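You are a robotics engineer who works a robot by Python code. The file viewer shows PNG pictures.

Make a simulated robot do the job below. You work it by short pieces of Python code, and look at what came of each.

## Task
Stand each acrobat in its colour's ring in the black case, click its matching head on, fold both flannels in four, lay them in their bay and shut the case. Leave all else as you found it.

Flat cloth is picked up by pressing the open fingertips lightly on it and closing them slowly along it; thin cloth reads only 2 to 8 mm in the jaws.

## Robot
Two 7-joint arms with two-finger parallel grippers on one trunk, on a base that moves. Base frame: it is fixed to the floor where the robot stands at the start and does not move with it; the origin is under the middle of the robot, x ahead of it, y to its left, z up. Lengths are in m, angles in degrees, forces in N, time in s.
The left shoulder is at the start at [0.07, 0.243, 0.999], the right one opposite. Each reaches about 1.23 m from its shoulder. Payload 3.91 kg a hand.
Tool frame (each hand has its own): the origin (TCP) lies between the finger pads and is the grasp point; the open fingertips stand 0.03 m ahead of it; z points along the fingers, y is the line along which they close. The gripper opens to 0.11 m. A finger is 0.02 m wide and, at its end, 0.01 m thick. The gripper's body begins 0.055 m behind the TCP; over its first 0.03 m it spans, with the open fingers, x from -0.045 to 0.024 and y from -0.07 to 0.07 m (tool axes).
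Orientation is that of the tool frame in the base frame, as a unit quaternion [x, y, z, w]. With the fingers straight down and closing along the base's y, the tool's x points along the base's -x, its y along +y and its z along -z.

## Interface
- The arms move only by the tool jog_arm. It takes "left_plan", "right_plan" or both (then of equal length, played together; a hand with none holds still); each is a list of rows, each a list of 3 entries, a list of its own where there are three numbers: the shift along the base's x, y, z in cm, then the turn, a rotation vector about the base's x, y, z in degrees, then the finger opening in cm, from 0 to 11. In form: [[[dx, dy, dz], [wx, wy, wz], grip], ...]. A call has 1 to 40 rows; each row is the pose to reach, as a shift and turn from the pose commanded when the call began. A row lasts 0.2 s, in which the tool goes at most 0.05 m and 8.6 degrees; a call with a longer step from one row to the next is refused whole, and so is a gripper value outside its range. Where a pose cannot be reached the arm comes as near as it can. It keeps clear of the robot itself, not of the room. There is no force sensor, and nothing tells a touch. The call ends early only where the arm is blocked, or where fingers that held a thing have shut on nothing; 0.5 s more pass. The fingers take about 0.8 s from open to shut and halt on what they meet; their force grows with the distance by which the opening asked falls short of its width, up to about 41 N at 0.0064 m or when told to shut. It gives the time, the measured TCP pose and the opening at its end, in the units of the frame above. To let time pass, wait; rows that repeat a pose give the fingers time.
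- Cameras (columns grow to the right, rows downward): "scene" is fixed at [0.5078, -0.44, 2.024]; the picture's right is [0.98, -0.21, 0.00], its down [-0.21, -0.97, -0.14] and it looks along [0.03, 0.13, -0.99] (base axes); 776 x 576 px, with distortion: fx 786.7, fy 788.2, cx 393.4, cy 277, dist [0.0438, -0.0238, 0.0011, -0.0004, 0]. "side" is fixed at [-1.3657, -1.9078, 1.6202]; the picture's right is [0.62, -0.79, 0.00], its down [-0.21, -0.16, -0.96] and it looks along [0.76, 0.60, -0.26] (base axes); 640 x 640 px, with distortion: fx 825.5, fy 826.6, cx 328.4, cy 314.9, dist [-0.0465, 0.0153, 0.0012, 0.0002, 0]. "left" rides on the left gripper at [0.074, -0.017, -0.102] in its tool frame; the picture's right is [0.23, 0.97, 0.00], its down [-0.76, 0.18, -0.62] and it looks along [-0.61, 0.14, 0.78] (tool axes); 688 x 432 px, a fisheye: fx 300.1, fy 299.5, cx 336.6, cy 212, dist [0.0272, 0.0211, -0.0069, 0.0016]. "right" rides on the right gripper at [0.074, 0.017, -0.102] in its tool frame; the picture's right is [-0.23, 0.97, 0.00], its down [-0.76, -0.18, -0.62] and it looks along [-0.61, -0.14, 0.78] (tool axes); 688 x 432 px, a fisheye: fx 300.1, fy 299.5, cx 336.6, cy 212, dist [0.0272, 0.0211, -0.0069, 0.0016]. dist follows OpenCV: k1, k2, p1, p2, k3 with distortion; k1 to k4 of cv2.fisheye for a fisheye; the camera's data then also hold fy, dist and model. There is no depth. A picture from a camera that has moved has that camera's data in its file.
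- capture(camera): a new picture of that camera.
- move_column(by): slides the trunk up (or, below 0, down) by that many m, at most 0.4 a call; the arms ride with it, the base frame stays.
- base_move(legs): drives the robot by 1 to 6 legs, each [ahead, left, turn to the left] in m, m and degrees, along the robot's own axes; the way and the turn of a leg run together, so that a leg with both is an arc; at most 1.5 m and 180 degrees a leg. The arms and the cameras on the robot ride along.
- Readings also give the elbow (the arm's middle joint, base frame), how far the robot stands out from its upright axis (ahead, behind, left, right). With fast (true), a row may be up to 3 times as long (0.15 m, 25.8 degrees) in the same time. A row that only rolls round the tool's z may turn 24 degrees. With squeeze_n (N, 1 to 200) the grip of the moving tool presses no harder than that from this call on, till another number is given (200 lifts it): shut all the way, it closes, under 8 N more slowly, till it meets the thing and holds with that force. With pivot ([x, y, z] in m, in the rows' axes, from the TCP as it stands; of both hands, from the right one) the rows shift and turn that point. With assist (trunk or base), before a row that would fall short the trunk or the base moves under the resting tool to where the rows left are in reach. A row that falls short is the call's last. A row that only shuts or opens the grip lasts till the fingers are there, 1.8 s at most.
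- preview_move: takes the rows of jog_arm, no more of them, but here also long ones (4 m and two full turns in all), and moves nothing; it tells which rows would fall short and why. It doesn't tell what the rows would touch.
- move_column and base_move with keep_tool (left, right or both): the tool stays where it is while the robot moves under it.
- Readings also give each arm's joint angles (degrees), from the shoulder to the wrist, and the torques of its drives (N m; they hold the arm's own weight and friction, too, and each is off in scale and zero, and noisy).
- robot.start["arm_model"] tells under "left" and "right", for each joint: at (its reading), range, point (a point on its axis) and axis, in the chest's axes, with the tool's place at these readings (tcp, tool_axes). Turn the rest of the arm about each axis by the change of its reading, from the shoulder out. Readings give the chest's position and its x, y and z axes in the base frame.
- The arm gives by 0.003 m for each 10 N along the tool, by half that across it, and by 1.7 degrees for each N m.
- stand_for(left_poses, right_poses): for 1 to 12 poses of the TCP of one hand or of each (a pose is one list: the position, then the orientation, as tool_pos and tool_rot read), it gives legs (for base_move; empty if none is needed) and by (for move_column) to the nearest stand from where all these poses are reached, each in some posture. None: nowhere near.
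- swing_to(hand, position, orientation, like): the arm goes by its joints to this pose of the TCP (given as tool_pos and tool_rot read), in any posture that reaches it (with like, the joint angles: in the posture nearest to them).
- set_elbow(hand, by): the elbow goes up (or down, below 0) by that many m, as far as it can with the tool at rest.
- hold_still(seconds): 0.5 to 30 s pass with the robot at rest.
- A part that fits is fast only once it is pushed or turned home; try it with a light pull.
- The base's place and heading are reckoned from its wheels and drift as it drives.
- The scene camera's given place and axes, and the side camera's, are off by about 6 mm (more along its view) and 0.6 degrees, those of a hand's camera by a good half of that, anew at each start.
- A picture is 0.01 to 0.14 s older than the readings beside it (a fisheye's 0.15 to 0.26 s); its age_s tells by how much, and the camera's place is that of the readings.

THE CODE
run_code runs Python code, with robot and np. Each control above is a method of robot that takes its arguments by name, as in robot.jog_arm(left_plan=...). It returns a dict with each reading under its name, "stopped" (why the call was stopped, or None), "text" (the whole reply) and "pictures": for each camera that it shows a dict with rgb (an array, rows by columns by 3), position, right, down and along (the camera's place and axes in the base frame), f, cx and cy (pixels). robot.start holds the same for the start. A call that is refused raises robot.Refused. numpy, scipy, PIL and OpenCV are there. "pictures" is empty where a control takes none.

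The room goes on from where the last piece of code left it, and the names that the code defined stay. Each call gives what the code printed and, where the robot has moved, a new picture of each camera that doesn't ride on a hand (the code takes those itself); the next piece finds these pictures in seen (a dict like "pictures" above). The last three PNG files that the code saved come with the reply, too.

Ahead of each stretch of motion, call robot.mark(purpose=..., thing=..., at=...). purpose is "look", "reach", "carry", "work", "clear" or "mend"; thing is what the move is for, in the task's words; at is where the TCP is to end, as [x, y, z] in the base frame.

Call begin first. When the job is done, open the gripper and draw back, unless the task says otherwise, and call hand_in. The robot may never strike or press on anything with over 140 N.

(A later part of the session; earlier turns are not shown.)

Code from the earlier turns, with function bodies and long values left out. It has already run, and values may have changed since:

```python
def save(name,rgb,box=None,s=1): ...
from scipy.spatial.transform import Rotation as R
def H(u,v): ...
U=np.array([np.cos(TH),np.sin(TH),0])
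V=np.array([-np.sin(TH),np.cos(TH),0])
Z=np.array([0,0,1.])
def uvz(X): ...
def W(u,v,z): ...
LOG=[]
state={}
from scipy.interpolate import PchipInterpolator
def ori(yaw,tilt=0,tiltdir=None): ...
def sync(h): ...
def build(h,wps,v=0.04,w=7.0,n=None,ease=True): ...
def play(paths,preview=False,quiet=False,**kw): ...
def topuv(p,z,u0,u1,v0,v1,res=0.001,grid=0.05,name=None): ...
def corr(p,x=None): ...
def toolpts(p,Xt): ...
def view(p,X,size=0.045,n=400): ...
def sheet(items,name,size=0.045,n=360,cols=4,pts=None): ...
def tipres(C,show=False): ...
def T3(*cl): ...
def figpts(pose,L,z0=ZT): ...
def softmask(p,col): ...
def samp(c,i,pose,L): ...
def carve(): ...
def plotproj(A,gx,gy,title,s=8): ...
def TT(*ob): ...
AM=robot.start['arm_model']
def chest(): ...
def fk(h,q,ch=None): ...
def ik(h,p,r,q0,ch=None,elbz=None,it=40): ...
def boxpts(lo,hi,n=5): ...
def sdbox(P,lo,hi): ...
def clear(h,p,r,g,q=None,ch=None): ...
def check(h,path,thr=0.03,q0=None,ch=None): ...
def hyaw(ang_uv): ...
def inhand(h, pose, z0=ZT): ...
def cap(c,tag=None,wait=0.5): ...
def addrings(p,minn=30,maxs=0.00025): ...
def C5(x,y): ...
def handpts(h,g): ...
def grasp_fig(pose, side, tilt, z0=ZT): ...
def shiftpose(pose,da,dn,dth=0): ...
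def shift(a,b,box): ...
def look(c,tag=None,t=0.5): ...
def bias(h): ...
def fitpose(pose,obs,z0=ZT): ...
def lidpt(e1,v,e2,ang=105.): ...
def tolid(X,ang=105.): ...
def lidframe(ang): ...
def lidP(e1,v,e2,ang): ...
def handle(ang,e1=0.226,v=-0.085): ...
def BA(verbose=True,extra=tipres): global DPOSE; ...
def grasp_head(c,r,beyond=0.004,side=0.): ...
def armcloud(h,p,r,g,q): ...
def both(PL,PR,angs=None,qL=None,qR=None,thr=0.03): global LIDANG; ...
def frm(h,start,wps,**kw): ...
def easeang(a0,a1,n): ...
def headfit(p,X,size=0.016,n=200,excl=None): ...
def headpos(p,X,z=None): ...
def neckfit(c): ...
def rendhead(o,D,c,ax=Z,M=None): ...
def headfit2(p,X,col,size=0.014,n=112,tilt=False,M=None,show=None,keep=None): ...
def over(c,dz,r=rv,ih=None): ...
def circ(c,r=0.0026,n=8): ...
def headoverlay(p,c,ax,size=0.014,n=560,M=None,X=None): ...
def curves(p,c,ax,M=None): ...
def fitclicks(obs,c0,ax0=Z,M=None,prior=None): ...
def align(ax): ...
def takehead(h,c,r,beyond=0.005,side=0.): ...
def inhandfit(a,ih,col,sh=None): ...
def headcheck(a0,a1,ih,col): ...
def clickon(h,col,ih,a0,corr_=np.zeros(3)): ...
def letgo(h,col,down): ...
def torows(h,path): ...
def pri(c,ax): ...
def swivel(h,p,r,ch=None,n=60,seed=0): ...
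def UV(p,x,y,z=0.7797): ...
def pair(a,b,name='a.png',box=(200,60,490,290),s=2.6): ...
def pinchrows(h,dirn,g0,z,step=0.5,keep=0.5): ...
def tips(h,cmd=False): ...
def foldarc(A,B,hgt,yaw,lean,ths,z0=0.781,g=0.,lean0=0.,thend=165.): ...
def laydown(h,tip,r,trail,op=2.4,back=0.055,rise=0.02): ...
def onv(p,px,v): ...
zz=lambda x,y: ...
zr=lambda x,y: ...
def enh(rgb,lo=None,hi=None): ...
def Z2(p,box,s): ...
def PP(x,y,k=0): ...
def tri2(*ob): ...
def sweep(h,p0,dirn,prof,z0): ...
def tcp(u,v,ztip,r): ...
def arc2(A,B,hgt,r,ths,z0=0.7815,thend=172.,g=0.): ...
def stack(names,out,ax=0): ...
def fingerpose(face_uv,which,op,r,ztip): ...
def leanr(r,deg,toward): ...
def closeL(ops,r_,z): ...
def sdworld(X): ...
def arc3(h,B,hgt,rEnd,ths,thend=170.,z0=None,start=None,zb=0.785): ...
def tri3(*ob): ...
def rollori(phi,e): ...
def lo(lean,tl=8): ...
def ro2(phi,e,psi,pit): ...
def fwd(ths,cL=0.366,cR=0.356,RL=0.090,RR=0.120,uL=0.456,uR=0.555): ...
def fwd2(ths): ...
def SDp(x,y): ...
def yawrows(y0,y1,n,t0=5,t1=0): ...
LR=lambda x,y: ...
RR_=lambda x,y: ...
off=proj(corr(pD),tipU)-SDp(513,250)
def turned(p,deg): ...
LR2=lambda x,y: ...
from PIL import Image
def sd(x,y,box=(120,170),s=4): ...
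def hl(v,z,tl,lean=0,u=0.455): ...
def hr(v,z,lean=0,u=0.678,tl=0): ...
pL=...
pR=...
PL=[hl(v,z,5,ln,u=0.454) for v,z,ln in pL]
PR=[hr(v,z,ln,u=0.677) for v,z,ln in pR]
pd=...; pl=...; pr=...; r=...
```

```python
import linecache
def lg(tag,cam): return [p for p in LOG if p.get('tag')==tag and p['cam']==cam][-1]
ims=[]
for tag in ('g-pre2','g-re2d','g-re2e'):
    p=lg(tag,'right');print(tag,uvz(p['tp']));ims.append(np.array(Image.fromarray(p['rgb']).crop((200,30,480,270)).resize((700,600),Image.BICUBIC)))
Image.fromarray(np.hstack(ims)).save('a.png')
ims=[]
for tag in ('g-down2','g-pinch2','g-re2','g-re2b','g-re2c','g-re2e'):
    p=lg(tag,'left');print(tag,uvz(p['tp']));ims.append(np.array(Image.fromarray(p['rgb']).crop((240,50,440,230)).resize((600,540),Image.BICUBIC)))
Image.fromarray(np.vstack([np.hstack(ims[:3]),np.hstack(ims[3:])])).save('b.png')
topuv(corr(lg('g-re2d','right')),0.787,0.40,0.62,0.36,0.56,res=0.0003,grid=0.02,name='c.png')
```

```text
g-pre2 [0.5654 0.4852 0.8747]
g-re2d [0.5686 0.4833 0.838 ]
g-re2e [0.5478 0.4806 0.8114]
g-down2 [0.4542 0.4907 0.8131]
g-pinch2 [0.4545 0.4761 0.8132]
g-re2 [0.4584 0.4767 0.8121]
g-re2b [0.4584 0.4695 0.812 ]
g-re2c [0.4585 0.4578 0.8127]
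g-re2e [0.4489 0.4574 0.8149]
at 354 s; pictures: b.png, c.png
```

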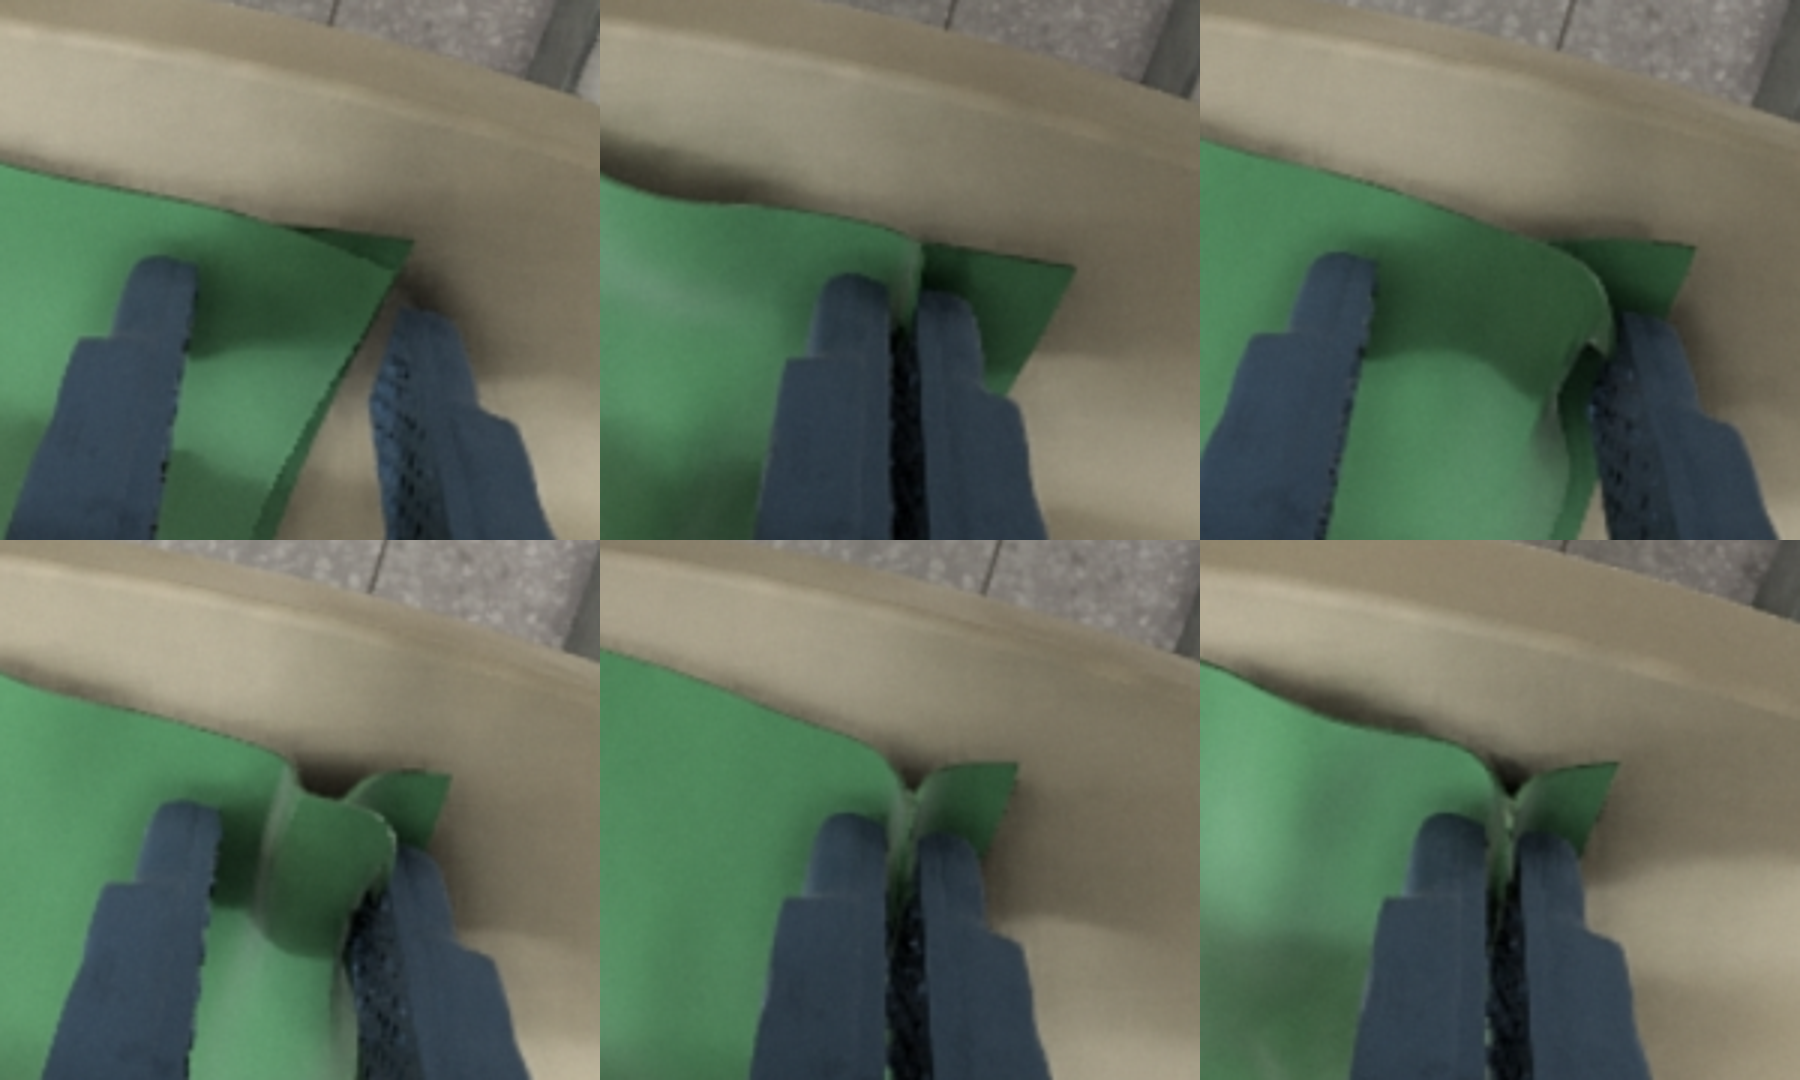

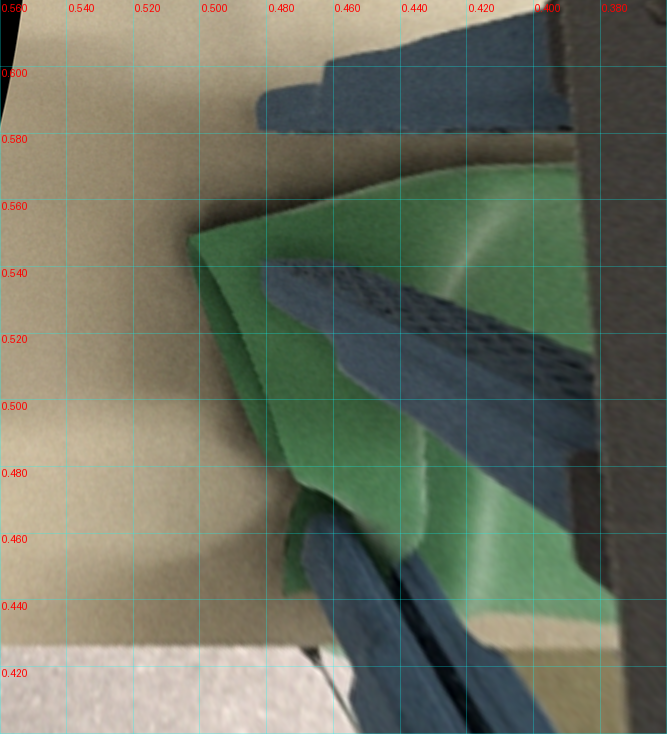

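```python
rLe=leanr(ori(-19.4,5),42,V)
A,B=laydown('left',W(0.453,0.502,0.7905),rLe,V,op=2.0,back=0.05,rise=0.012)
rRe=leanr(ori(160.6,0),10,V)
RA=[hr(0.5245,0.797,10,u=0.675),hr(0.5265,0.7905,10,u=0.672),hr(0.527,0.787,10,u=0.671)]
RB=[(fingerpose((0.671,vv),-V,op_,leanr(ori(160.6,0),ln,V),z),leanr(ori(160.6,0),ln,V),op_) for op_,vv,z,ln in
    [(0.9,0.526,0.787,8),(1.8,0.525,0.787,6),(2.7,0.524,0.787,4),(3.1,0.524,0.788,3),(3.1,0.523,0.792,2),(3.1,0.521,0.800,1),(3.1,0.517,0.810,0),(3.1,0.513,0.818,0),(3.1,0.511,0.822,0)]]
PL=A+B;PR=RA+RB;print(len(PL),len(PR))
qL,qR=both(PL,PR,thr=0.02)
r=robot.preview_move(left_plan=torows('left',PL),right_plan=torows('right',PR));print(r['text'])
if 'every row' in r['text']:
    robot.mark(purpose='work',thing='brown flannel',at=[float(x) for x in A[-1][0]])
    r=play({'left':PL,'right':PR})
    pd=cap('side',wait=0.8);pl=cap('left','b3l',wait=0);pr=cap('right','b3r',wait=0)
    save('a.png',pd['rgb'],(140,240,290,360),6)
    save('b.png',pl['rgb'],None,2);save('c.png',pr['rgb'],None,2)
```

```text
12 12
12 rows ik err 0.0002 [  6.  47. -18.  99.  88. -85.  -1.] [  62.   -6.  -86.   54. -117.   79.   81.] elbows [-0.0689  0.6519  1.0262] [0.5607 0.0512 1.1538] {'l:fing/table': (-0.008, 6), 'r:fing/table': (0.006, 3), 'arms': (0.136, 6)}
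every row is in reach
left pos [0.6074, 0.3824, 0.8545] uvz [0.4459 0.5624 0.8545] err mm [-0.2 -0.3 -0.5] deg [-0.1  0.4 -0.2] grip 0.0413
   q [6.0, 47.4, -17.3, 99.0, 88.8, -85.4, -1.3] elbow uvz [-0.0744  0.6449  1.035 ] tau [18.34, 28.38, 15.37, 12.43, 0.43, 0.09, 0.23]
right pos [0.807, 0.2735, 0.8523] uvz [0.6703 0.526  0.8523] err mm [-0.8 -0.2  0.3] deg [ 0.2  0.1 -0.1] grip 0.031
   q [62.1, -5.8, -86.0, 55.3, -116.9, 79.3, 82.0] elbow uvz [0.5623 0.0379 1.155 ] tau [35.5, -13.39, 12.0, 7.43, -0.15, -0.06, 0.15]
at 357 s; pictures: scene, side, a.png, b.png, c.png
```

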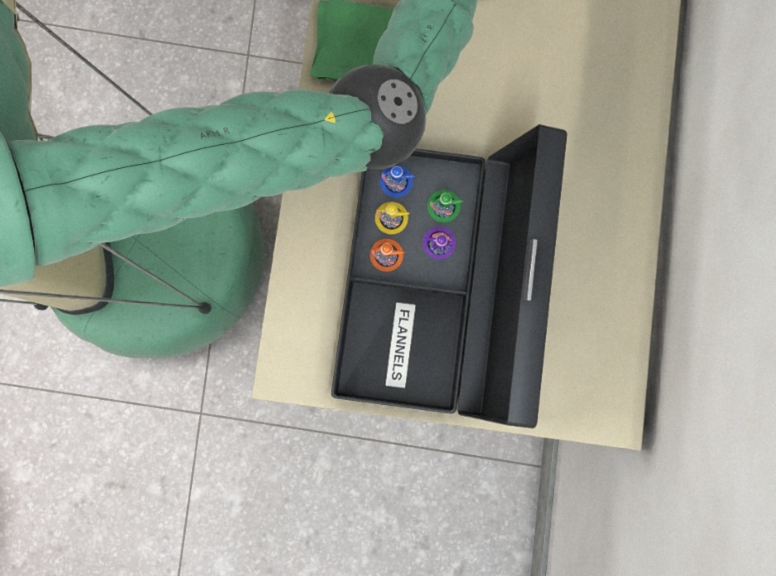

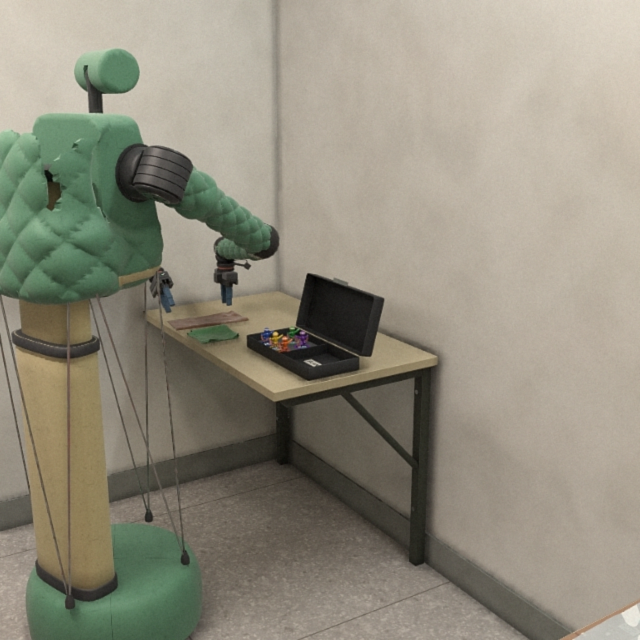

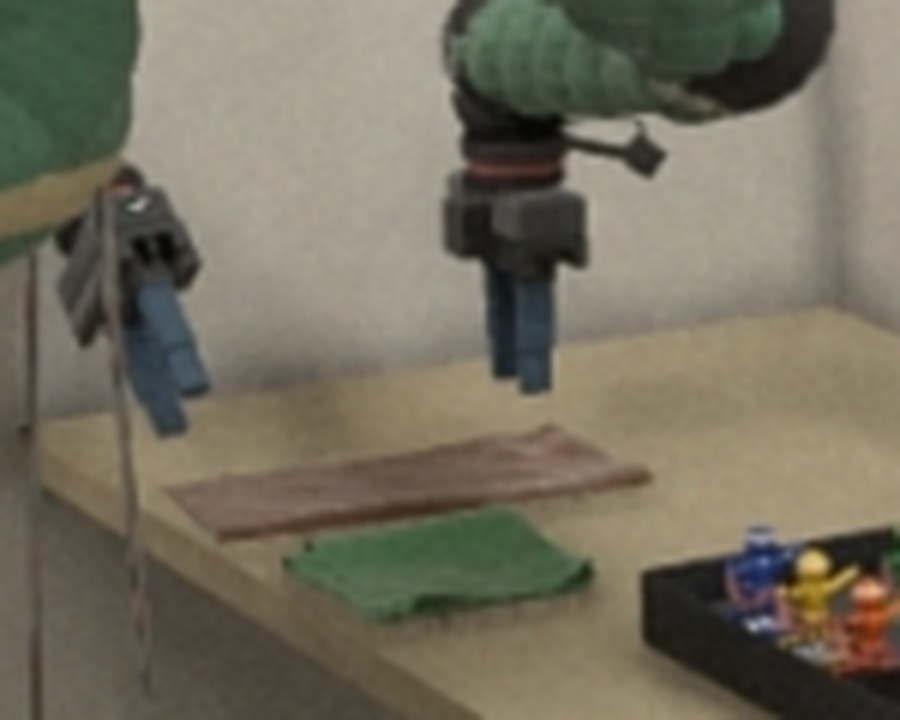

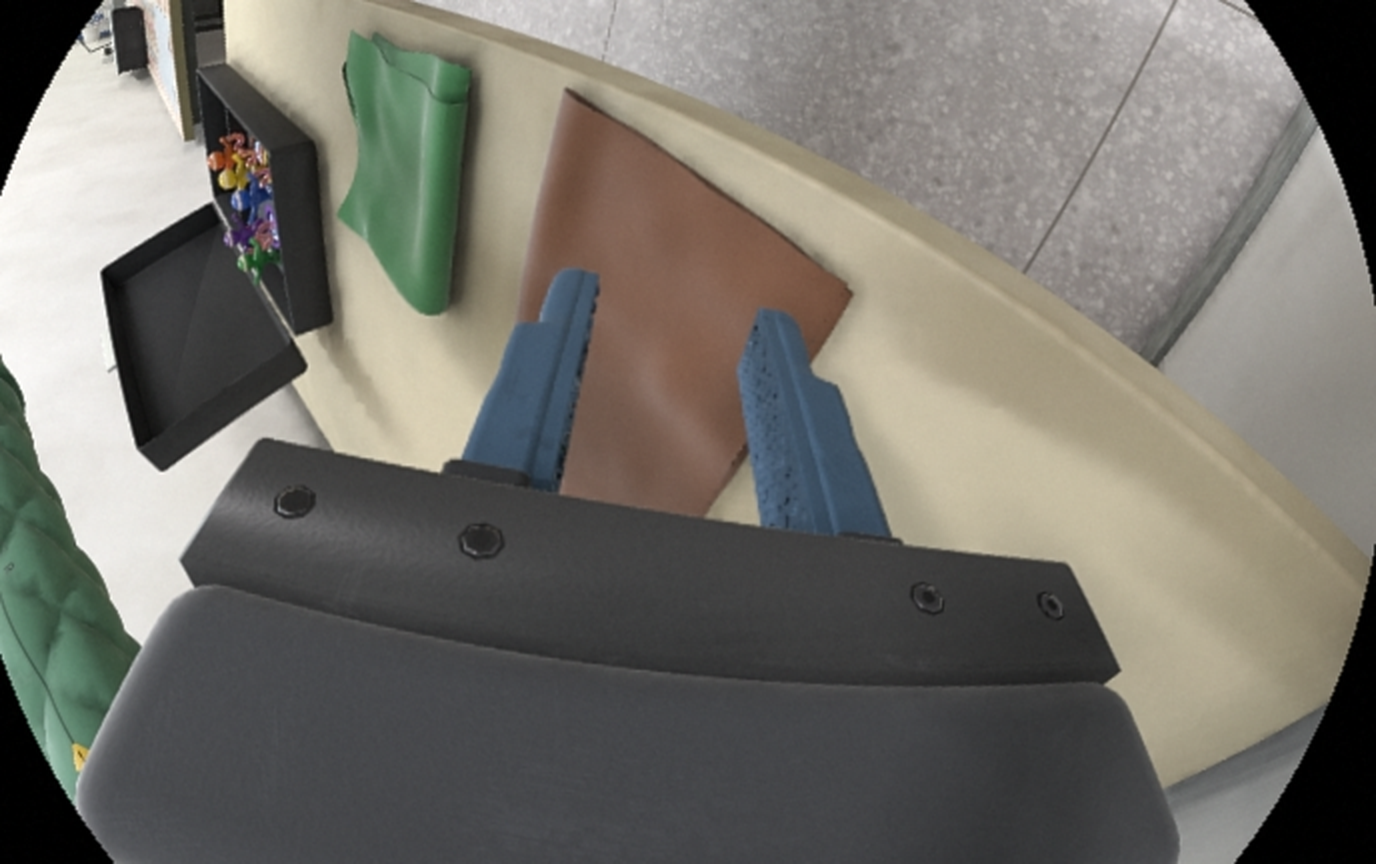

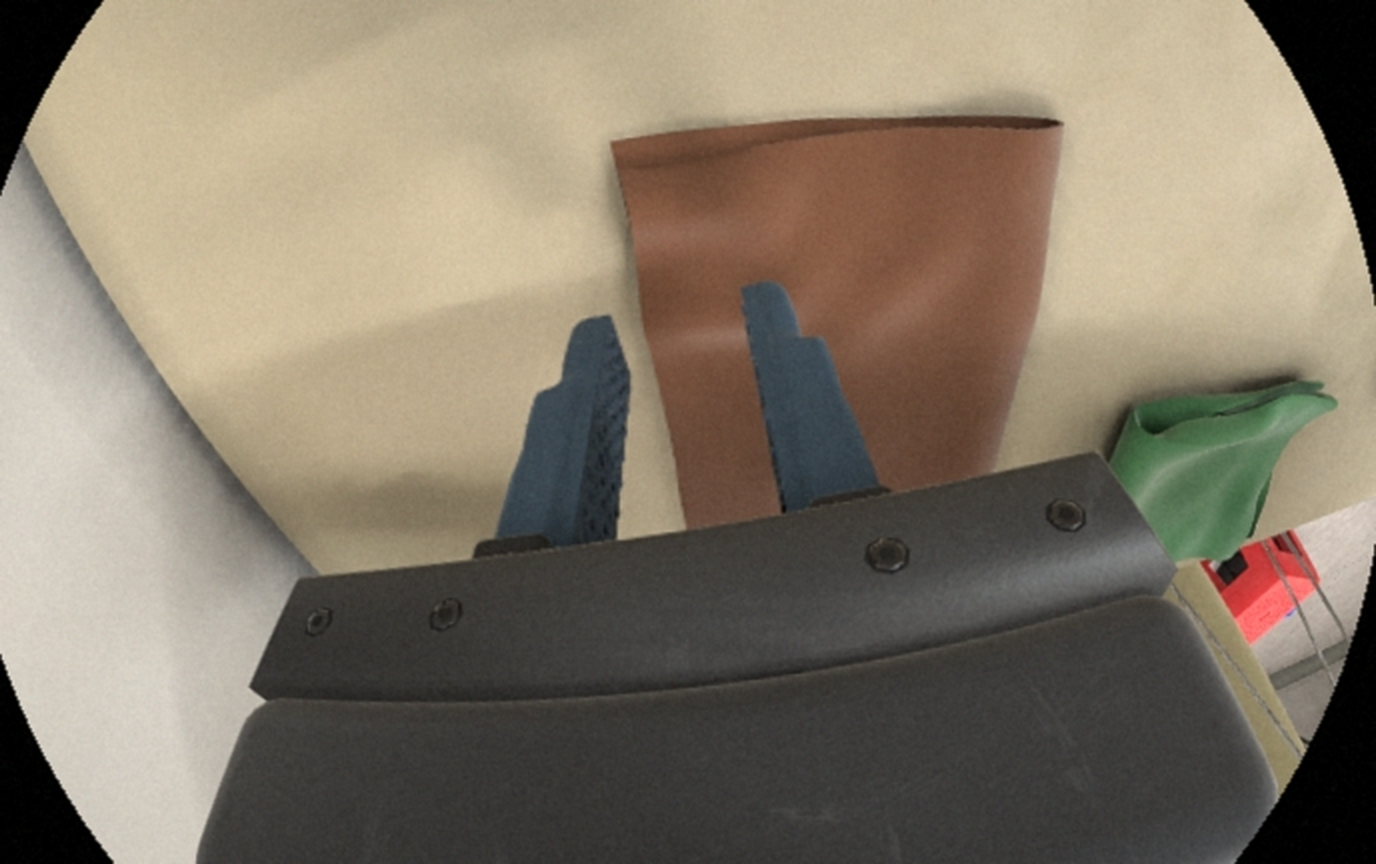

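```python
print('near open',UV(pl,853,293),UV(pl,848,287,0.7815),'near crease',UV(pl,567,88,0.784),tri2((pl,H(567,88)),(pd,sd(220,537,(140,240),6)+off)))
print('open edge L',UV(pl,745,457),UV(pl,705,515),'crease L',UV(pl,520,300,0.785))
print('far low',UV(pr,611,142),'far top',UV(pr,619,166,0.782),'far edge low',UV(pr,700,130),UV(pr,800,120),'top',UV(pr,700,158,0.782),UV(pr,800,137,0.782),'crease',UV(pr,1063,123,0.784),UV(pr,1040,310,0.784),UV(pr,993,470,0.784),'open',UV(pr,643,320),UV(pr,686,528))
topuv(corr(pr),0.781,0.56,0.76,0.37,0.59,res=0.0003,grid=0.02,name='a.png');topuv(corr(pl),0.781,0.40,0.66,0.37,0.59,res=0.0003,grid=0.02,name='b.png')
```

```text
near open [0.4392 0.5657 0.7797] [0.4376 0.5642 0.7815] near crease [0.4213 0.4333 0.784 ] (array([0.4228, 0.4314, 0.7832]), np.float64(1.1))
open edge L [0.5193 0.5559 0.7797] [0.5614 0.5505 0.7797] crease L [0.5268 0.4217 0.785 ]
far low [0.713  0.5359 0.7797] far top [0.706  0.5353 0.782 ] far edge low [0.7104 0.5106 0.7797] [0.7078 0.4821 0.7797] top [0.7029 0.5123 0.782 ] [0.7034 0.4833 0.782 ] crease [0.6987 0.4    0.784 ] [0.6325 0.4039 0.784 ] [0.5559 0.4146 0.784 ] open [0.6537 0.542  0.7797] [0.5502 0.5505 0.7797]
at 357 s; pictures: a.png, b.png
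```

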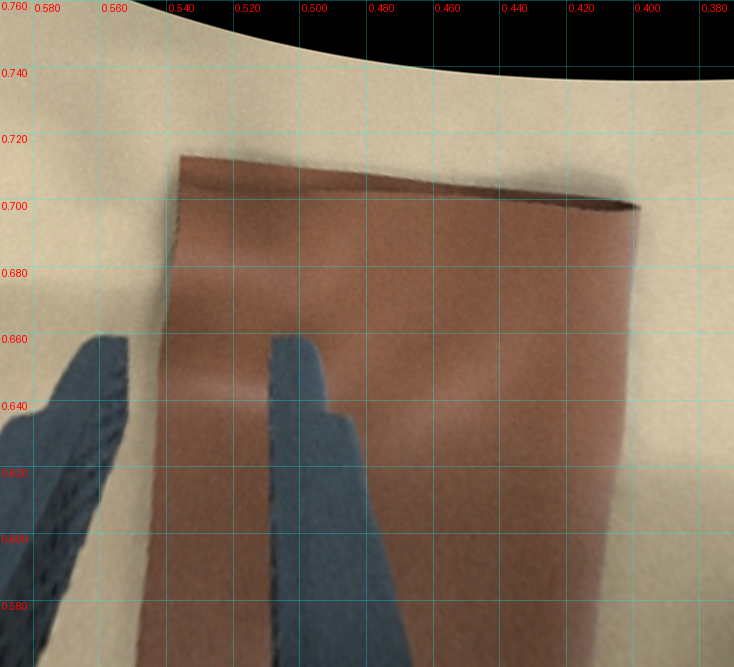

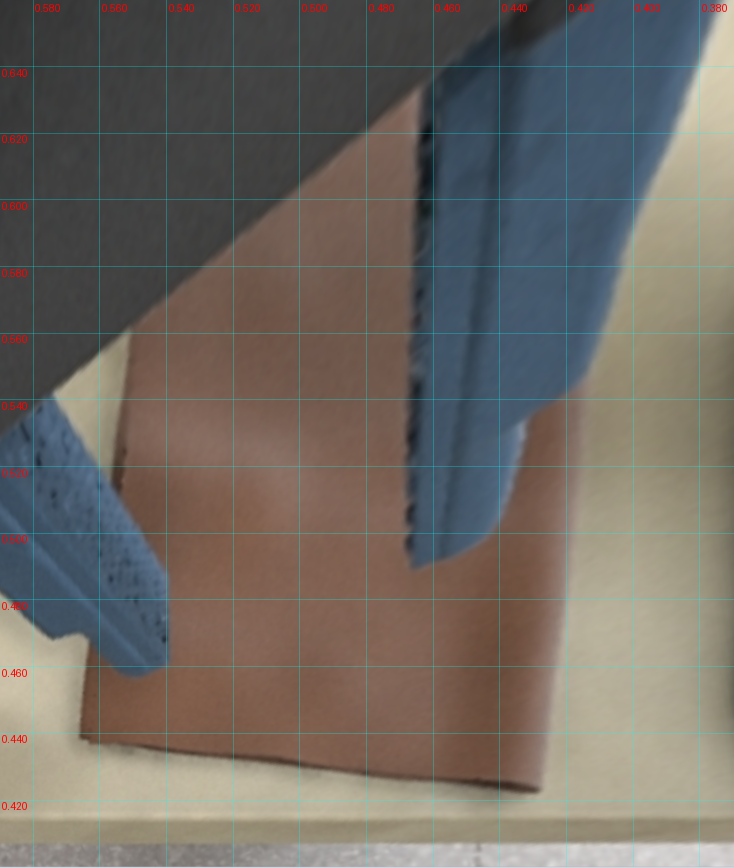

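```python
ang=-6.25;O2=np.array([0.713,0.536])
ea=np.array([np.cos(np.radians(ang)),np.sin(np.radians(ang))]);eb=np.array([-ea[1],ea[0]])
EA=ea[0]*U+ea[1]*V;EB=eb[0]*U+eb[1]*V
def S(a,b): return tuple(O2+a*ea+b*eb)
def AB(x): x=np.array(x);return np.round(np.r_[(x[:2]-O2)@ea,(x[:2]-O2)@eb,x[2:]],4)
for n_,x in dict(no=(0.439,0.5655),nc=(0.423,0.4315),fc=(0.6987,0.4),t1=(0.7029,0.5123),t0=(0.706,0.5353),c1=(0.6325,0.4039)).items(): print(n_,AB(x))
RZ=R.from_rotvec(Z*np.radians(-90+ang))
def rb(phi,e,pit,psi=0): return RZ*ro2(phi,e,psi,pit)
rL0=ori(-109.4+ang,0);rR0=leanr(ori(160.6+ang,0),5,-EB)
print(np.degrees((rb(0,85,0)*rR0.inv()).magnitude()))
def lb(lean,tl=0): return leanr(ori(-109.4+ang,tl),lean,-EA)
preL=fingerpose(S(-0.008,-0.016),EA,3.9,rL0,0.815)
preR=fingerpose(S(-0.022,-0.120),EB,3.1,leanr(rR0,8,-EB),0.835)
b=build('right',[(preR+0.012*Z+0.03*EB,leanr(rR0,4,-EB),3.1),(preR,leanr(rR0,8,-EB),3.1)],v=0.03,w=7)
a=build('left',[(W(0.53,0.545,0.885),leanr(ori(-60,3),18,V),4.0),(preL+0.02*Z-0.02*EA,ori(-105,0),3.9),(preL,rL0,3.9)],v=0.035,w=7.5)
print(len(a),len(b))
b=build('right',[(preR+0.012*Z+0.03*EB,leanr(rR0,4,-EB),3.1),(preR,leanr(rR0,8,-EB),3.1)],n=10)
qL,qR=both(a,b,thr=0.04)
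def fold2(ths,aL0=-0.047,bL=-0.016,aR0=-0.022,bR=-0.115,af=-0.138):
    A=[];B=[]
    for th in ths:
        t=np.radians(th)
        r=rb(np.interp(th,[0,48,93,130,168],[0,46,100,126,145]),np.interp(th,[0,20,48,93,168],[85,55,25,-5,-25]),np.interp(th,[0,48,93,168],[0,-16,-22,-24]))
        RR=np.interp(th,[0,60,168],[aR0-af,0.110,0.116])
        B.append((tcp(*S(af+RR*np.cos(t),bR+np.interp(th,[0,40,168],[0,0.003,0.003])),np.interp(th,[0,40,168],[0.782,0.786,0.786])+0.105*np.sin(t),r),r,0.))
        r=lb(np.interp(th,[0,48,93,168],[0,0,16,32]),np.interp(th,[0,30],[14,11]))
        RL=np.interp(th,[0,60,168],[aL0-af,0.082,0.084])
        A.append((tcp(*S(af+RL*np.cos(t),bL),np.interp(th,[0,40,168],[0.783,0.786,0.786])+0.080*np.sin(t),r),r,0.))
    return A,B
a2,b2=fold2(np.r_[0,easeang(0,168,30)])
q1,q2=qL,qR
for k in range(0,31,5):
    q1,q2=both(a2[k:k+5],b2[k:k+5],qL=q1,qR=q2,thr=0.03)
print(max(np.degrees((x[1]*y[1].inv()).magnitude()) for x,y in zip(b2[1:],b2)))
```

```text
no [-0.2756 -0.0005]
nc [-0.2769 -0.1355]
fc [ 0.0006 -0.1367]
t1 [-0.0075 -0.0247]
t0 [-0.0069 -0.0015]
c1 [-0.0656 -0.1401]
2.2337419012817093e-14
16 6
16 rows ik err 0.0002 [ 42.  35. -53.  83.  51. -89. -80.] [  57.   14.  -83.   81. -121.   70.   93.] elbows [0.1972 0.636  1.0675] [ 0.6063 -0.1356  1.1218] {'l:fing/table': (0.037, 15), 'l:wrist/wall': (0.03, 0), 'l:elbow/wall': (0.02, 5), 'arms': (0.032, 13)}
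5 rows ik err 0.0001 [ 38.  37. -49.  82.  63. -87. -85.] [  56.   16.  -88.   87. -146.   57.  102.] elbows [0.1683 0.645  1.0607] [ 0.5986 -0.1564  1.1064] {'l:fing/table': (0.003, 0), 'r:fing/table': (0.003, 0), 'arms': (0.026, 0)}
5 rows ik err 0.0350 [ 38.  41. -48.  89.  63. -90. -82.] [  28.   16.  -60.   97. -164.   42.   60.] elbows [0.1424 0.6662 1.0724] [ 0.4393 -0.2211  0.9488] {'l:elbow/wall': (0.024, 4), 'arms': (0.068, 0)}
5 rows ik err 0.0059 [ 31.  47. -44. 100.  63. -80. -81.] [  32.   22.  -68.   99. -157.   23.   22.] elbows [0.0682 0.6928 1.0794] [ 0.4758 -0.2602  0.9786] {'l:forearm/wall': (0.017, 4), 'l:elbow/wall': (-0.003, 4), 'arms': (0.083, 0)}
5 rows ik err 0.0000 [ 23.  53. -40. 107.  62. -69. -82.] [  52.   24.  -92.  100. -149.   16.    6.] elbows [-0.0019  0.7093  1.0919] [ 0.5891 -0.2402  1.0938] {'l:forearm/wall': (0.001, 4), 'l:elbow/wall': (-0.019, 4), 'arms': (0.085, 4)}
5 rows ik err 0.0002 [ 15.  57. -38. 110.  60. -58. -83.] [  62.   20. -105.  100. -149.   17.   -2.] elbows [-0.0558  0.7154  1.1037] [ 0.6265 -0.1875  1.1508] {'l:forearm/wall': (-0.005, 4), 'l:elbow/wall': (-0.025, 4), 'arms': (0.083, 3)}
5 rows ik err 0.0002 [  9.  58. -37. 109.  58. -47. -86.] [  69.   13. -117.   97. -146.   19.   -8.] elbows [-0.089   0.7109  1.1035] [ 0.6435 -0.1176  1.1994] {'l:fing/table': (0.021, 4), 'l:forearm/wall': (-0.005, 0), 'l:elbow/wall': (-0.025, 0), 'r:fing/table': (0.023, 4), 'arms': (0.082, 4)}
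1 rows ik err 0.0001 [  9.  58. -37. 109.  58. -46. -86.] [  70.   13. -117.   97. -145.   19.   -8.] elbows [-0.0905  0.7102  1.1027] [ 0.6441 -0.1119  1.2031] {'l:fing/table': (0.018, 0), 'l:forearm/wall': (-0.0, 0), 'l:elbow/wall': (-0.02, 0), 'r:fing/table': (0.02, 0), 'arms': (0.081, 0)}
9.055550996951894
at 357 s; pictures: none, as the robot has not moved
```

```python
def fold2(ths,aL0=-0.047,bL=-0.016,aR0=-0.022,bR=-0.115,af=-0.138,RLe=0.084,RRe=0.116,
          E=([0,12,25,48,93,130,168],[85,55,30,2,-25,-28,-25]),PIT=([0,12,48,93,168],[0,-4,-22,-24,-24]),PHI=([0,12,48,93,130,168],[0,8,44,98,126,145])):
    A=[];B=[]
    for th in ths:
        t=np.radians(th)
        r=rb(float(PchipInterpolator(*PHI)(th)),float(PchipInterpolator(*E)(th)),float(PchipInterpolator(*PIT)(th)))
        RR=np.interp(th,[0,60,168],[aR0-af,0.110,RRe])
        B.append((tcp(*S(af+RR*np.cos(t),bR+np.interp(th,[0,40,168],[0,0.003,0.003])),np.interp(th,[0,40,168],[0.782,0.786,0.786])+0.105*np.sin(t),r),r,0.))
        r=lb(np.interp(th,[0,48,93,168],[0,0,16,32]),np.interp(th,[0,30],[14,11]))
        RL=np.interp(th,[0,60,168],[aL0-af,0.082,RLe])
        A.append((tcp(*S(af+RL*np.cos(t),bL),np.interp(th,[0,40,168],[0.783,0.786,0.786])+0.080*np.sin(t),r),r,0.))
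    return A,B
ths=[0,4,8,12,18,25,32,40,48,56,64,74,84,93,105,118,130,143,156,168]
a2,b2=fold2(ths)
for ez in (1.13,1.2):
    q=qR.copy()
    for th,(p,r_,g) in zip(ths,b2):
        q,e=ik('right',p,r_,q,elbz=ez,it=60);cl=clear('right',p,r_,0,q);cl.pop('fing/table');k=min(cl,key=cl.get)
        if th in(0,12,25,40,56,74,93,118,143,168): print(ez,th,np.round(q),round(e,4),np.round(uvz(fk('right',q)[2][3]),2),k,round(cl[k],3))
for ez in (0.90,0.95,1.0):
    q=qL.copy()
    for th,(p,r_,g) in zip([-1]+ths,[(preL,rL0,0)]+a2):
        q,e=ik('left',p,r_,q,elbz=ez,it=60);cl=clear('left',p,r_,0,q);cl.pop('fing/table');k=min(cl,key=cl.get)
        if th in(-1,0,56,93,168): print(ez,th,np.round(q),round(e,4),np.round(uvz(fk('left',q)[2][3]),2),k,round(cl[k],3))
```

```text
1.13 0 [  59.    7.  -89.   70. -118.   72.   91.] 0.0001 [ 0.6  -0.07  1.13] body/table 0.084
1.13 12 [  59.   17.  -92.   85. -133.   47.  102.] 0.0 [ 0.61 -0.17  1.13] body/table 0.063
1.13 25 [  58.   22.  -96.   91. -158.   30.  114.] 0.0 [ 0.61 -0.21  1.13] body/table 0.049
1.13 40 [  58.   24.  -97.   92. -164.   19.  114.] 0.063 [ 0.61 -0.23  1.13] body/table 0.05
1.13 56 [  57.   25.  -96.   92. -164.    5.  111.] 0.141 [ 0.61 -0.24  1.13] body/table 0.057
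1.13 74 [  58.   25.  -96.   89. -164.  -11.  103.] 0.1988 [ 0.62 -0.23  1.13] body/table 0.077
1.13 93 [  58.   23.  -93.   85. -164.  -24.  106.] 0.3066 [ 0.62 -0.22  1.13] forearm/lid 0.068
1.13 118 [  58.   22.  -92.   84. -164.  -30.  106.] 0.3971 [ 0.62 -0.21  1.13] forearm/lid 0.072
1.13 143 [  59.   20.  -95.   84. -164.  -30.  107.] 0.47 [ 0.62 -0.19  1.13] body/table 0.075
1.13 168 [  60.   17. -100.   83. -164.  -24.  112.] 0.5449 [ 0.62 -0.16  1.14] body/table 0.035
1.2 0 [  69.    6. -104.   70. -106.   63.   95.] 0.0001 [ 0.63 -0.05  1.2 ] body/table 0.084
1.2 12 [  68.   16. -106.   85. -130.   39.  112.] 0.0 [ 0.65 -0.14  1.2 ] body/table 0.063
1.2 25 [  68.   20. -110.   91. -164.   27.  135.] 0.0148 [ 0.65 -0.18  1.2 ] body/table 0.049
1.2 40 [  68.   22. -111.   94. -164.   21.  145.] 0.1496 [ 0.65 -0.2   1.2 ] body/table 0.05
1.2 56 [  67.   23. -111.   96. -164.   15.  158.] 0.3068 [ 0.65 -0.21  1.2 ] body/table 0.057
1.2 74 [  68.   23. -110.   90. -145.  -10.   50.] 0.0001 [ 0.65 -0.21  1.2 ] body/table 0.077
1.2 93 [  68.   22. -108.   90. -164.  -14.   90.] 0.1878 [ 0.65 -0.19  1.2 ] forearm/lid 0.093
1.2 118 [  69.   19. -107.   89. -164.  -18.  108.] 0.3599 [ 0.65 -0.17  1.2 ] body/table 0.101
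1.2 143 [  69.   16. -109.   88. -164.  -19.  118.] 0.4669 [ 0.65 -0.14  1.21] body/table 0.075
1.2 168 [  70.   13. -113.   87. -164.  -16.  135.] 0.5765 [ 0.65 -0.11  1.21] body/table 0.035
0.9 -1 [  23.   -1.    3.   83.   -3. -108. -119.] 0.0144 [0.23 0.33 0.92] body/table 0.122
0.9 0 [  24.    0.    8.   78.    9. -111. -120.] 0.0142 [0.22 0.35 0.92] body/table 0.082
0.9 56 [  21.    1.    8.   92.    9. -115. -120.] 0.0067 [0.2  0.35 0.91] cam/wall 0.101
0.9 93 [  17.  -11.   24.  104.    3. -113. -138.] 0.0 [0.19 0.24 0.9 ] cam/wall 0.092
0.9 168 [  12.  -19.   41.  109.   11. -102. -157.] 0.0 [0.16 0.16 0.9 ] body/table 0.062
0.95 -1 [  27.   17.  -19.   83.   23. -104.  -99.] 0.0 [0.19 0.48 0.95] body/table 0.122
0.95 0 [  26.   18.  -16.   78.   37. -102. -101.] 0.0 [0.18 0.5  0.95] body/table 0.082
0.95 56 [  22.   24.  -16.   92.   40. -106.  -96.] 0.0 [0.13 0.53 0.95] cam/wall 0.101
0.95 93 [ 13.  31. -13. 104.  47. -93. -96.] 0.0 [0.03 0.56 0.95] cam/wall 0.092
0.95 168 [  -5.   35.   -6.  109.   51.  -69. -105.] 0.0 [-0.11  0.55  0.95] body/table 0.062
1.0 -1 [ 33.  27. -35.  83.  38. -97. -88.] 0.0 [0.19 0.57 1.  ] elbow/wall 0.121
1.0 0 [ 31.  29. -34.  78.  52. -94. -93.] 0.0 [0.17 0.58 1.  ] body/table 0.082
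1.0 56 [ 27.  33. -29.  92.  52. -98. -88.] 0.0 [0.12 0.6  1.  ] elbow/wall 0.086
1.0 93 [ 17.  40. -23. 104.  54. -85. -89.] 0.0 [0.02 0.63 1.  ] elbow/wall 0.063
1.0 168 [ -2.  44. -15. 109.  54. -61. -98.] 0.0 [-0.12  0.61  1.  ] body/table 0.062
at 357 s; pictures: none, as the robot has not moved
```

```python
from scipy.optimize import least_squares
rg=np.array(AM['right']['range'],float)
def solveR(tip,rdes,d,q0,ez=1.10,we=0.35,q6min=17):
    lo_=rg[:,0]+4;hi_=rg[:,1]-4;lo_[4]=-150;hi_[4]=-60;lo_[5]=q6min
    def f(q):
        P_,Rm,pts=fk('right',q)
        return np.r_[100*(P_+0.03*Rm[:,2]-tip),(Rm[:,0]-d),we*(Rm[:,2]-rdes.apply([0,0,1])),2.0*(pts[3][2]-ez),0.002*(q-q0)]
    s=least_squares(f,np.clip(q0,lo_+0.01,hi_-0.01),bounds=(lo_,hi_),x_scale=30,max_nfev=60);return s.x
a2,b2=fold2(ths,E=([0,12,25,48,93,130,168],[85,60,40,18,-10,-22,-25]))
q=ik('right',b2[0][0],b2[0][1],qR,elbz=1.11)[0];KR=[]
for th,(p,r_,g) in zip(ths,b2):
    ph=np.radians(np.interp(th,[0,12,48,93,130,168],[0,9,45,96,128,152]));d=np.cos(ph)*EA+np.sin(ph)*Z
    q=solveR(p+r_.apply([0,0,.03]),r_,d,q,ez=1.10,we=0.35 if 10<th<150 else 1.0)
    P_,Rm,pts=fk('right',q);rr=R.from_matrix(Rm);cl=clear('right',P_,rr,0,q);cl.pop('fing/table');k=min(cl,key=cl.get)
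    dd=np.cos(np.radians(th))*EA+np.sin(np.radians(th))*Z;zt=Rm[:,2]
    print(th,np.round(q),'elb',np.round(uvz(pts[3]),2),'z',np.round([zt@EA,zt@EB,zt[2]],2),'mis',round(np.degrees(np.arccos(Rm[:,0]@dd))),k,round(cl[k],3),round(np.degrees((rr*KR[-1].inv()).magnitude()),1) if KR else '')
    KR.append(rr)
```

```text
code173:17: RuntimeWarning: invalid value encountered in arccos
  print(th,np.round(q),'elb',np.round(uvz(pts[3]),2),'z',np.round([zt@EA,zt@EB,zt[2]],2),'mis',round(np.degrees(np.arccos(Rm[:,0]@dd))),k,round(cl[k],3),round(np.degrees((rr*KR[-1].inv()).magnitude()),1) if KR else '')
Traceback (most recent call last):
  File "code173", line 17, in <module>
    print(th,np.round(q),'elb',np.round(uvz(pts[3]),2),'z',np.round([zt@EA,zt@EB,zt[2]],2),'mis',round(np.degrees(np.arccos(Rm[:,0]@dd))),k,round(cl[k],3),round(np.degrees((rr*KR[-1].inv()).magnitude()),1) if KR else '')
                                                                                                 ~~~~~^^^^^^^^^^^^^^^^^^^^^^^^^^^^^^^^^^^
ValueError: cannot convert float NaN to integer
at 357 s; pictures: none, as the robot has not moved
```

```python
q=ik('right',b2[0][0],b2[0][1],qR,elbz=1.11)[0];KR=[]
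for th,(p,r_,g) in zip(ths,b2):
    ph=np.radians(np.interp(th,[0,12,48,93,130,168],[0,9,45,96,128,152]));d=np.cos(ph)*EA+np.sin(ph)*Z
    q=solveR(p+r_.apply([0,0,.03]),r_,d,q,ez=1.10,we=0.35 if 10<th<150 else 1.0)
    P_,Rm,pts=fk('right',q);rr=R.from_matrix(Rm);cl=clear('right',P_,rr,0,q);cl.pop('fing/table');k=min(cl,key=cl.get)
    dd=np.cos(np.radians(th))*EA+np.sin(np.radians(th))*Z;zt=Rm[:,2]
    print(th,np.round(q),'elb',np.round(uvz(pts[3]),2),'z',np.round([zt@EA,zt@EB,zt[2]],2),'mis',round(np.degrees(np.arccos(min(1,Rm[:,0]@dd)))),k,round(cl[k],3),round(np.degrees((rr*KR[-1].inv()).magnitude()),1) if KR else '')
    KR.append(rr)
```

```text
0 [  55.    7.  -82.   70. -123.   76.   89.] elb [ 0.58 -0.08  1.1 ] z [-0.    0.09 -1.  ] mis 0 body/table 0.084 
4 [  55.   11.  -83.   76. -126.   69.   91.] elb [ 0.59 -0.11  1.1 ] z [ 0.05  0.22 -0.97] mis 1 body/table 0.08 8.1
8 [  55.   13.  -84.   80. -130.   62.   94.] elb [ 0.59 -0.13  1.1 ] z [ 0.09  0.34 -0.94] mis 2 body/table 0.075 7.6
12 [  55.   15.  -85.   84. -135.   57.   97.] elb [ 0.59 -0.15  1.1 ] z [ 0.14  0.42 -0.9 ] mis 3 body/table 0.072 6.2
18 [  54.   18.  -87.   88. -145.   51.  102.] elb [ 0.59 -0.17  1.1 ] z [ 0.21  0.53 -0.82] mis 3 body/table 0.067 9.0
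25 [  55.   18.  -89.   90. -150.   52.  104.] elb [ 0.6  -0.18  1.11] z [ 0.26  0.55 -0.8 ] mis 6 body/table 0.074 5.0
32 [  58.   16.  -91.   91. -150.   59.  105.] elb [ 0.61 -0.15  1.12] z [ 0.31  0.46 -0.83] mis 10 body/table 0.092 6.6
40 [  63.   12.  -96.   91. -150.   72.  110.] elb [ 0.62 -0.11  1.15] z [ 0.43  0.31 -0.85] mis 12 body/table 0.112 11.4
48 [  67.    6. -102.   89. -150.   84.  117.] elb [ 0.62 -0.05  1.18] z [ 0.58  0.15 -0.8 ] mis 12 body/table 0.122 12.5
56 [  70.    0. -109.   86. -150.   95.  123.] elb [0.61 0.   1.21] z [ 0.72  0.01 -0.7 ] mis 10 body/table 0.121 12.9
64 [  72.   -5. -115.   83. -150.  103.  129.] elb [0.59 0.05 1.22] z [ 0.83 -0.08 -0.55] mis 8 body/table 0.11 11.8
74 [  73.  -12. -123.   80. -150.  111.  136.] elb [0.57 0.1  1.23] z [ 0.93 -0.12 -0.35] mis 5 body/table 0.095 13.0
84 [  79.  -18. -136.   82. -150.  111.  145.] elb [0.55 0.15 1.28] z [ 0.99  0.04 -0.17] mis 4 body/table 0.082 14.6
93 [  79.  -19. -137.   84. -150.  111.  145.] elb [0.54 0.16 1.28] z [ 0.98  0.08 -0.17] mis 13 body/table 0.082 2.4
105 [  79.  -19. -136.   86. -150.  111.  144.] elb [0.54 0.16 1.28] z [ 0.97  0.09 -0.21] mis 27 body/table 0.082 3.0
118 [  77.  -19. -134.   87. -150.  111.  141.] elb [0.54 0.16 1.26] z [ 0.96  0.1  -0.26] mis 43 body/table 0.076 3.4
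130 [  75.  -19. -133.   86. -150.  111.  139.] elb [0.53 0.15 1.25] z [ 0.95  0.09 -0.3 ] mis 57 body/table 0.069 3.3
143 [  72.  -19. -131.   85. -150.  111.  137.] elb [0.53 0.15 1.23] z [ 0.94  0.07 -0.35] mis 73 body/table 0.065 3.2
156 [  63.   18. -109.   99. -150.   17.  -17.] elb [ 0.63 -0.17  1.15] z [-0.24  0.78 -0.58] mis 11 body/table 0.04 127.7
168 [  57.   17. -102.   97. -130.   24.  -49.] elb [ 0.6  -0.17  1.11] z [-0.27  0.71 -0.65] mis 14 body/table 0.03 9.9
at 357 s; pictures: none, as the robot has not moved
```

```python
def solveR2(tip,d,q5,q6,ez,q0):
    idx=[0,1,2,3,6]
    def mk(x):
        q=np.array(q0,float);q[idx]=x;q[4]=q5;q[5]=q6;return q
    def f(x):
        P_,Rm,pts=fk('right',mk(x));return np.r_[100*(P_+0.03*Rm[:,2]-tip),0.3*(Rm[:,0]-d),30*(pts[3][2]-ez)]
    return mk(least_squares(f,np.array(q0)[idx],x_scale=30,max_nfev=60).x)
def trial(Q5,Q6,EZ,show=True):
    q=ik('right',b2[0][0],b2[0][1],qR,elbz=EZ[1][0])[0];KR=[];QQ=[]
    for th,(p,r_,g) in zip(ths,b2):
        ph=np.radians(np.interp(th,[0,12,48,93,130,168],[0,9,45,96,128,152]));d=np.cos(ph)*EA+np.sin(ph)*Z
        q=solveR2(p+r_.apply([0,0,.03]),d,float(PchipInterpolator(*Q5)(th)),float(PchipInterpolator(*Q6)(th)),np.interp(th,*EZ),q)
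        P_,Rm,pts=fk('right',q);rr=R.from_matrix(Rm);cl=clear('right',P_,rr,0,q);cl.pop('fing/table');k=min(cl,key=cl.get)
        dd=np.cos(np.radians(th))*EA+np.sin(np.radians(th))*Z;zt=Rm[:,2]
        if show: print(th,np.round(q),'elb',np.round(uvz(pts[3]),2),'z',np.round([zt@EA,zt@EB,zt[2]],2),'mis',round(np.degrees(np.arccos(min(1,Rm[:,0]@dd)))),k,round(cl[k],3),round(np.degrees((rr*KR[-1].inv()).magnitude()),1) if KR else '')
        KR.append(rr);QQ.append(q)
    return KR,QQ
KR,QQ=trial(([0,25,48,75,100,130,168],[-123,-146,-150,-138,-112,-105,-125]),([0,12,25,48,75,110,168],[76,55,38,20,13,15,25]),([0,60,168],[1.10,1.07,1.10]))
```

```text
0 [  55.    7.  -82.   70. -123.   76.   88.] elb [ 0.58 -0.08  1.1 ] z [-0.01  0.09 -1.  ] mis 0 body/table 0.084 
4 [  55.   11.  -83.   76. -128.   68.   93.] elb [ 0.59 -0.11  1.1 ] z [ 0.07  0.23 -0.97] mis 0 body/table 0.078 9.3
8 [  54.   14.  -84.   81. -133.   61.   96.] elb [ 0.59 -0.14  1.1 ] z [ 0.12  0.35 -0.93] mis 1 body/table 0.072 8.1
12 [  54.   16.  -85.   84. -137.   55.   98.] elb [ 0.59 -0.16  1.09] z [ 0.14  0.46 -0.88] mis 3 body/table 0.068 7.1
18 [  53.   19.  -85.   88. -142.   46.   98.] elb [ 0.59 -0.19  1.09] z [ 0.16  0.59 -0.79] mis 6 body/table 0.063 9.5
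25 [  52.   21.  -85.   90. -146.   38.   95.] elb [ 0.59 -0.21  1.09] z [ 0.14  0.7  -0.7 ] mis 10 body/table 0.06 9.8
32 [  51.   23.  -85.   91. -148.   31.   90.] elb [ 0.58 -0.23  1.08] z [ 0.11  0.78 -0.62] mis 14 body/table 0.059 9.2
40 [  50.   24.  -85.   92. -149.   25.   82.] elb [ 0.58 -0.24  1.08] z [ 0.07  0.84 -0.54] mis 17 body/table 0.059 10.6
48 [  49.   24.  -84.   93. -150.   20.   73.] elb [ 0.58 -0.25  1.08] z [ 0.04  0.88 -0.47] mis 19 body/table 0.062 10.0
56 [  48.   25.  -84.   94. -149.   17.   61.] elb [ 0.57 -0.25  1.07] z [ 0.    0.9  -0.43] mis 21 body/table 0.067 10.9
64 [  48.   25.  -84.   95. -145.   14.   46.] elb [ 0.57 -0.26  1.07] z [-0.03  0.92 -0.39] mis 22 body/table 0.074 11.1
74 [  48.   25.  -85.   96. -139.   13.   27.] elb [ 0.57 -0.26  1.07] z [-0.08  0.92 -0.38] mis 23 body/table 0.086 13.7
84 [  49.   25.  -86.   97. -129.   13.    5.] elb [ 0.57 -0.25  1.08] z [-0.14  0.91 -0.38] mis 23 forearm/figs 0.098 13.9
93 [  50.   25.  -86.   97. -118.   14.  -18.] elb [ 0.58 -0.25  1.08] z [-0.19  0.9  -0.39] mis 22 body/table 0.099 12.7
105 [  50.   24.  -88.   97. -110.   15.  -36.] elb [ 0.58 -0.24  1.08] z [-0.25  0.88 -0.4 ] mis 19 body/table 0.089 12.3
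118 [  51.   23.  -90.   97. -106.   16.  -50.] elb [ 0.58 -0.24  1.09] z [-0.3   0.85 -0.43] mis 14 body/table 0.077 12.1
130 [  52.   22.  -92.   97. -105.   17.  -60.] elb [ 0.59 -0.22  1.09] z [-0.33  0.82 -0.46] mis 8 body/table 0.065 10.3
143 [  53.   21.  -95.   97. -108.   20.  -63.] elb [ 0.59 -0.21  1.09] z [-0.35  0.78 -0.51] mis 6 body/table 0.053 8.2
156 [  54.   19.  -97.   96. -115.   22.  -62.] elb [ 0.59 -0.19  1.1 ] z [-0.34  0.74 -0.58] mis 10 body/table 0.04 8.0
168 [  55.   18. -100.   96. -125.   25.  -56.] elb [ 0.6  -0.18  1.1 ] z [-0.29  0.71 -0.64] mis 14 body/table 0.028 7.5
at 357 s; pictures: none, as the robot has not moved
```

```python
preL=fingerpose(S(-0.008,-0.016),EA,4.0,rL0,0.825)
q0=np.array(state['left_joint angles'])
qT,e=ik('left',preL,rL0,[27,17,-19,83,23,-104,-99],elbz=0.965);print(np.round(qT),e)
rRp=leanr(rR0,10,-EB);preR=fingerpose(S(-0.022,-0.125),EB,3.1,rRp,0.835)
b=build('right',[(preR+0.008*Z+0.05*EB,leanr(rR0,2,-EB),3.1),(preR,rRp,3.1)],v=0.03,w=7)
qR=check('right',b,thr=0.05);CR=armcloud('right',*b[-1],qR)
for s in np.linspace(0,1,11):
    q=q0+(qT-q0)*s;P_,Rm,pts=fk('left',q);rr=R.from_matrix(Rm);cl=clear('left',P_,rr,4.0,q);ks=sorted(cl,key=cl.get)[:2]
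    C=armcloud('left',P_,rr,4.0,q);d=(np.linalg.norm(C[0][:,None]-CR[0][None],axis=2)-C[1][:,None]-CR[1][None]).min()
    print(round(s,1),np.round(uvz(P_),3),np.round(uvz(pts[3]),2),[(k,round(cl[k],3)) for k in ks],round(d,3))
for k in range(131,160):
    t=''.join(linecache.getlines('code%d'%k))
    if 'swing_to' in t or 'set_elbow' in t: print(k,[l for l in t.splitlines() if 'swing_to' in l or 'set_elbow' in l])
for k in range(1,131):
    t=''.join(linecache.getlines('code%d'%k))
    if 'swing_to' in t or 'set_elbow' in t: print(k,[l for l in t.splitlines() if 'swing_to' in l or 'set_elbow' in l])
```

```text
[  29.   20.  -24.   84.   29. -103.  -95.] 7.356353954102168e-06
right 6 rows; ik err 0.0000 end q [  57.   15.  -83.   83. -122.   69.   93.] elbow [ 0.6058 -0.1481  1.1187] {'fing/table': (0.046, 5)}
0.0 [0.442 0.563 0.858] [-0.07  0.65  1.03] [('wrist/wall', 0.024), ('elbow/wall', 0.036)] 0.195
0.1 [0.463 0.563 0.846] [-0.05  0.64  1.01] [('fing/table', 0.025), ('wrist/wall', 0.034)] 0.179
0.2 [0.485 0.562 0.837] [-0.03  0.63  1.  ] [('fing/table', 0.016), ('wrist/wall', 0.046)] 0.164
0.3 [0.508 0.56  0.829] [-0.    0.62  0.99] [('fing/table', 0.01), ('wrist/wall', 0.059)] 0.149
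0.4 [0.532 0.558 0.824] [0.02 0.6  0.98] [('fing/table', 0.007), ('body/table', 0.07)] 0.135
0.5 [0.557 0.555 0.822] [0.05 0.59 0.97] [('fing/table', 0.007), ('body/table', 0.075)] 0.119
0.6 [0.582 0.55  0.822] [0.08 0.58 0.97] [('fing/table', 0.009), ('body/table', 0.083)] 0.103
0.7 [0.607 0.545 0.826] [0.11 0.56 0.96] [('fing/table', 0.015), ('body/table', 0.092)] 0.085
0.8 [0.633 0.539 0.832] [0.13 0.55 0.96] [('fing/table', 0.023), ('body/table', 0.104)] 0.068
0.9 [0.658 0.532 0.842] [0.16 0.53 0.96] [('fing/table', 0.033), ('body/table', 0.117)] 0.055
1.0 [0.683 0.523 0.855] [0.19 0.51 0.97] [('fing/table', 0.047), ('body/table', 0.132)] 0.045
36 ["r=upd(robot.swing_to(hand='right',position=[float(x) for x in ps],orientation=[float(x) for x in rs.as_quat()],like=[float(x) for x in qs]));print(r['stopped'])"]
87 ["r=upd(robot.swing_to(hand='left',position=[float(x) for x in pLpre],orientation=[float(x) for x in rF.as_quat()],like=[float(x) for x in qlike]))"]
at 357 s; pictures: none, as the robot has not moved
```

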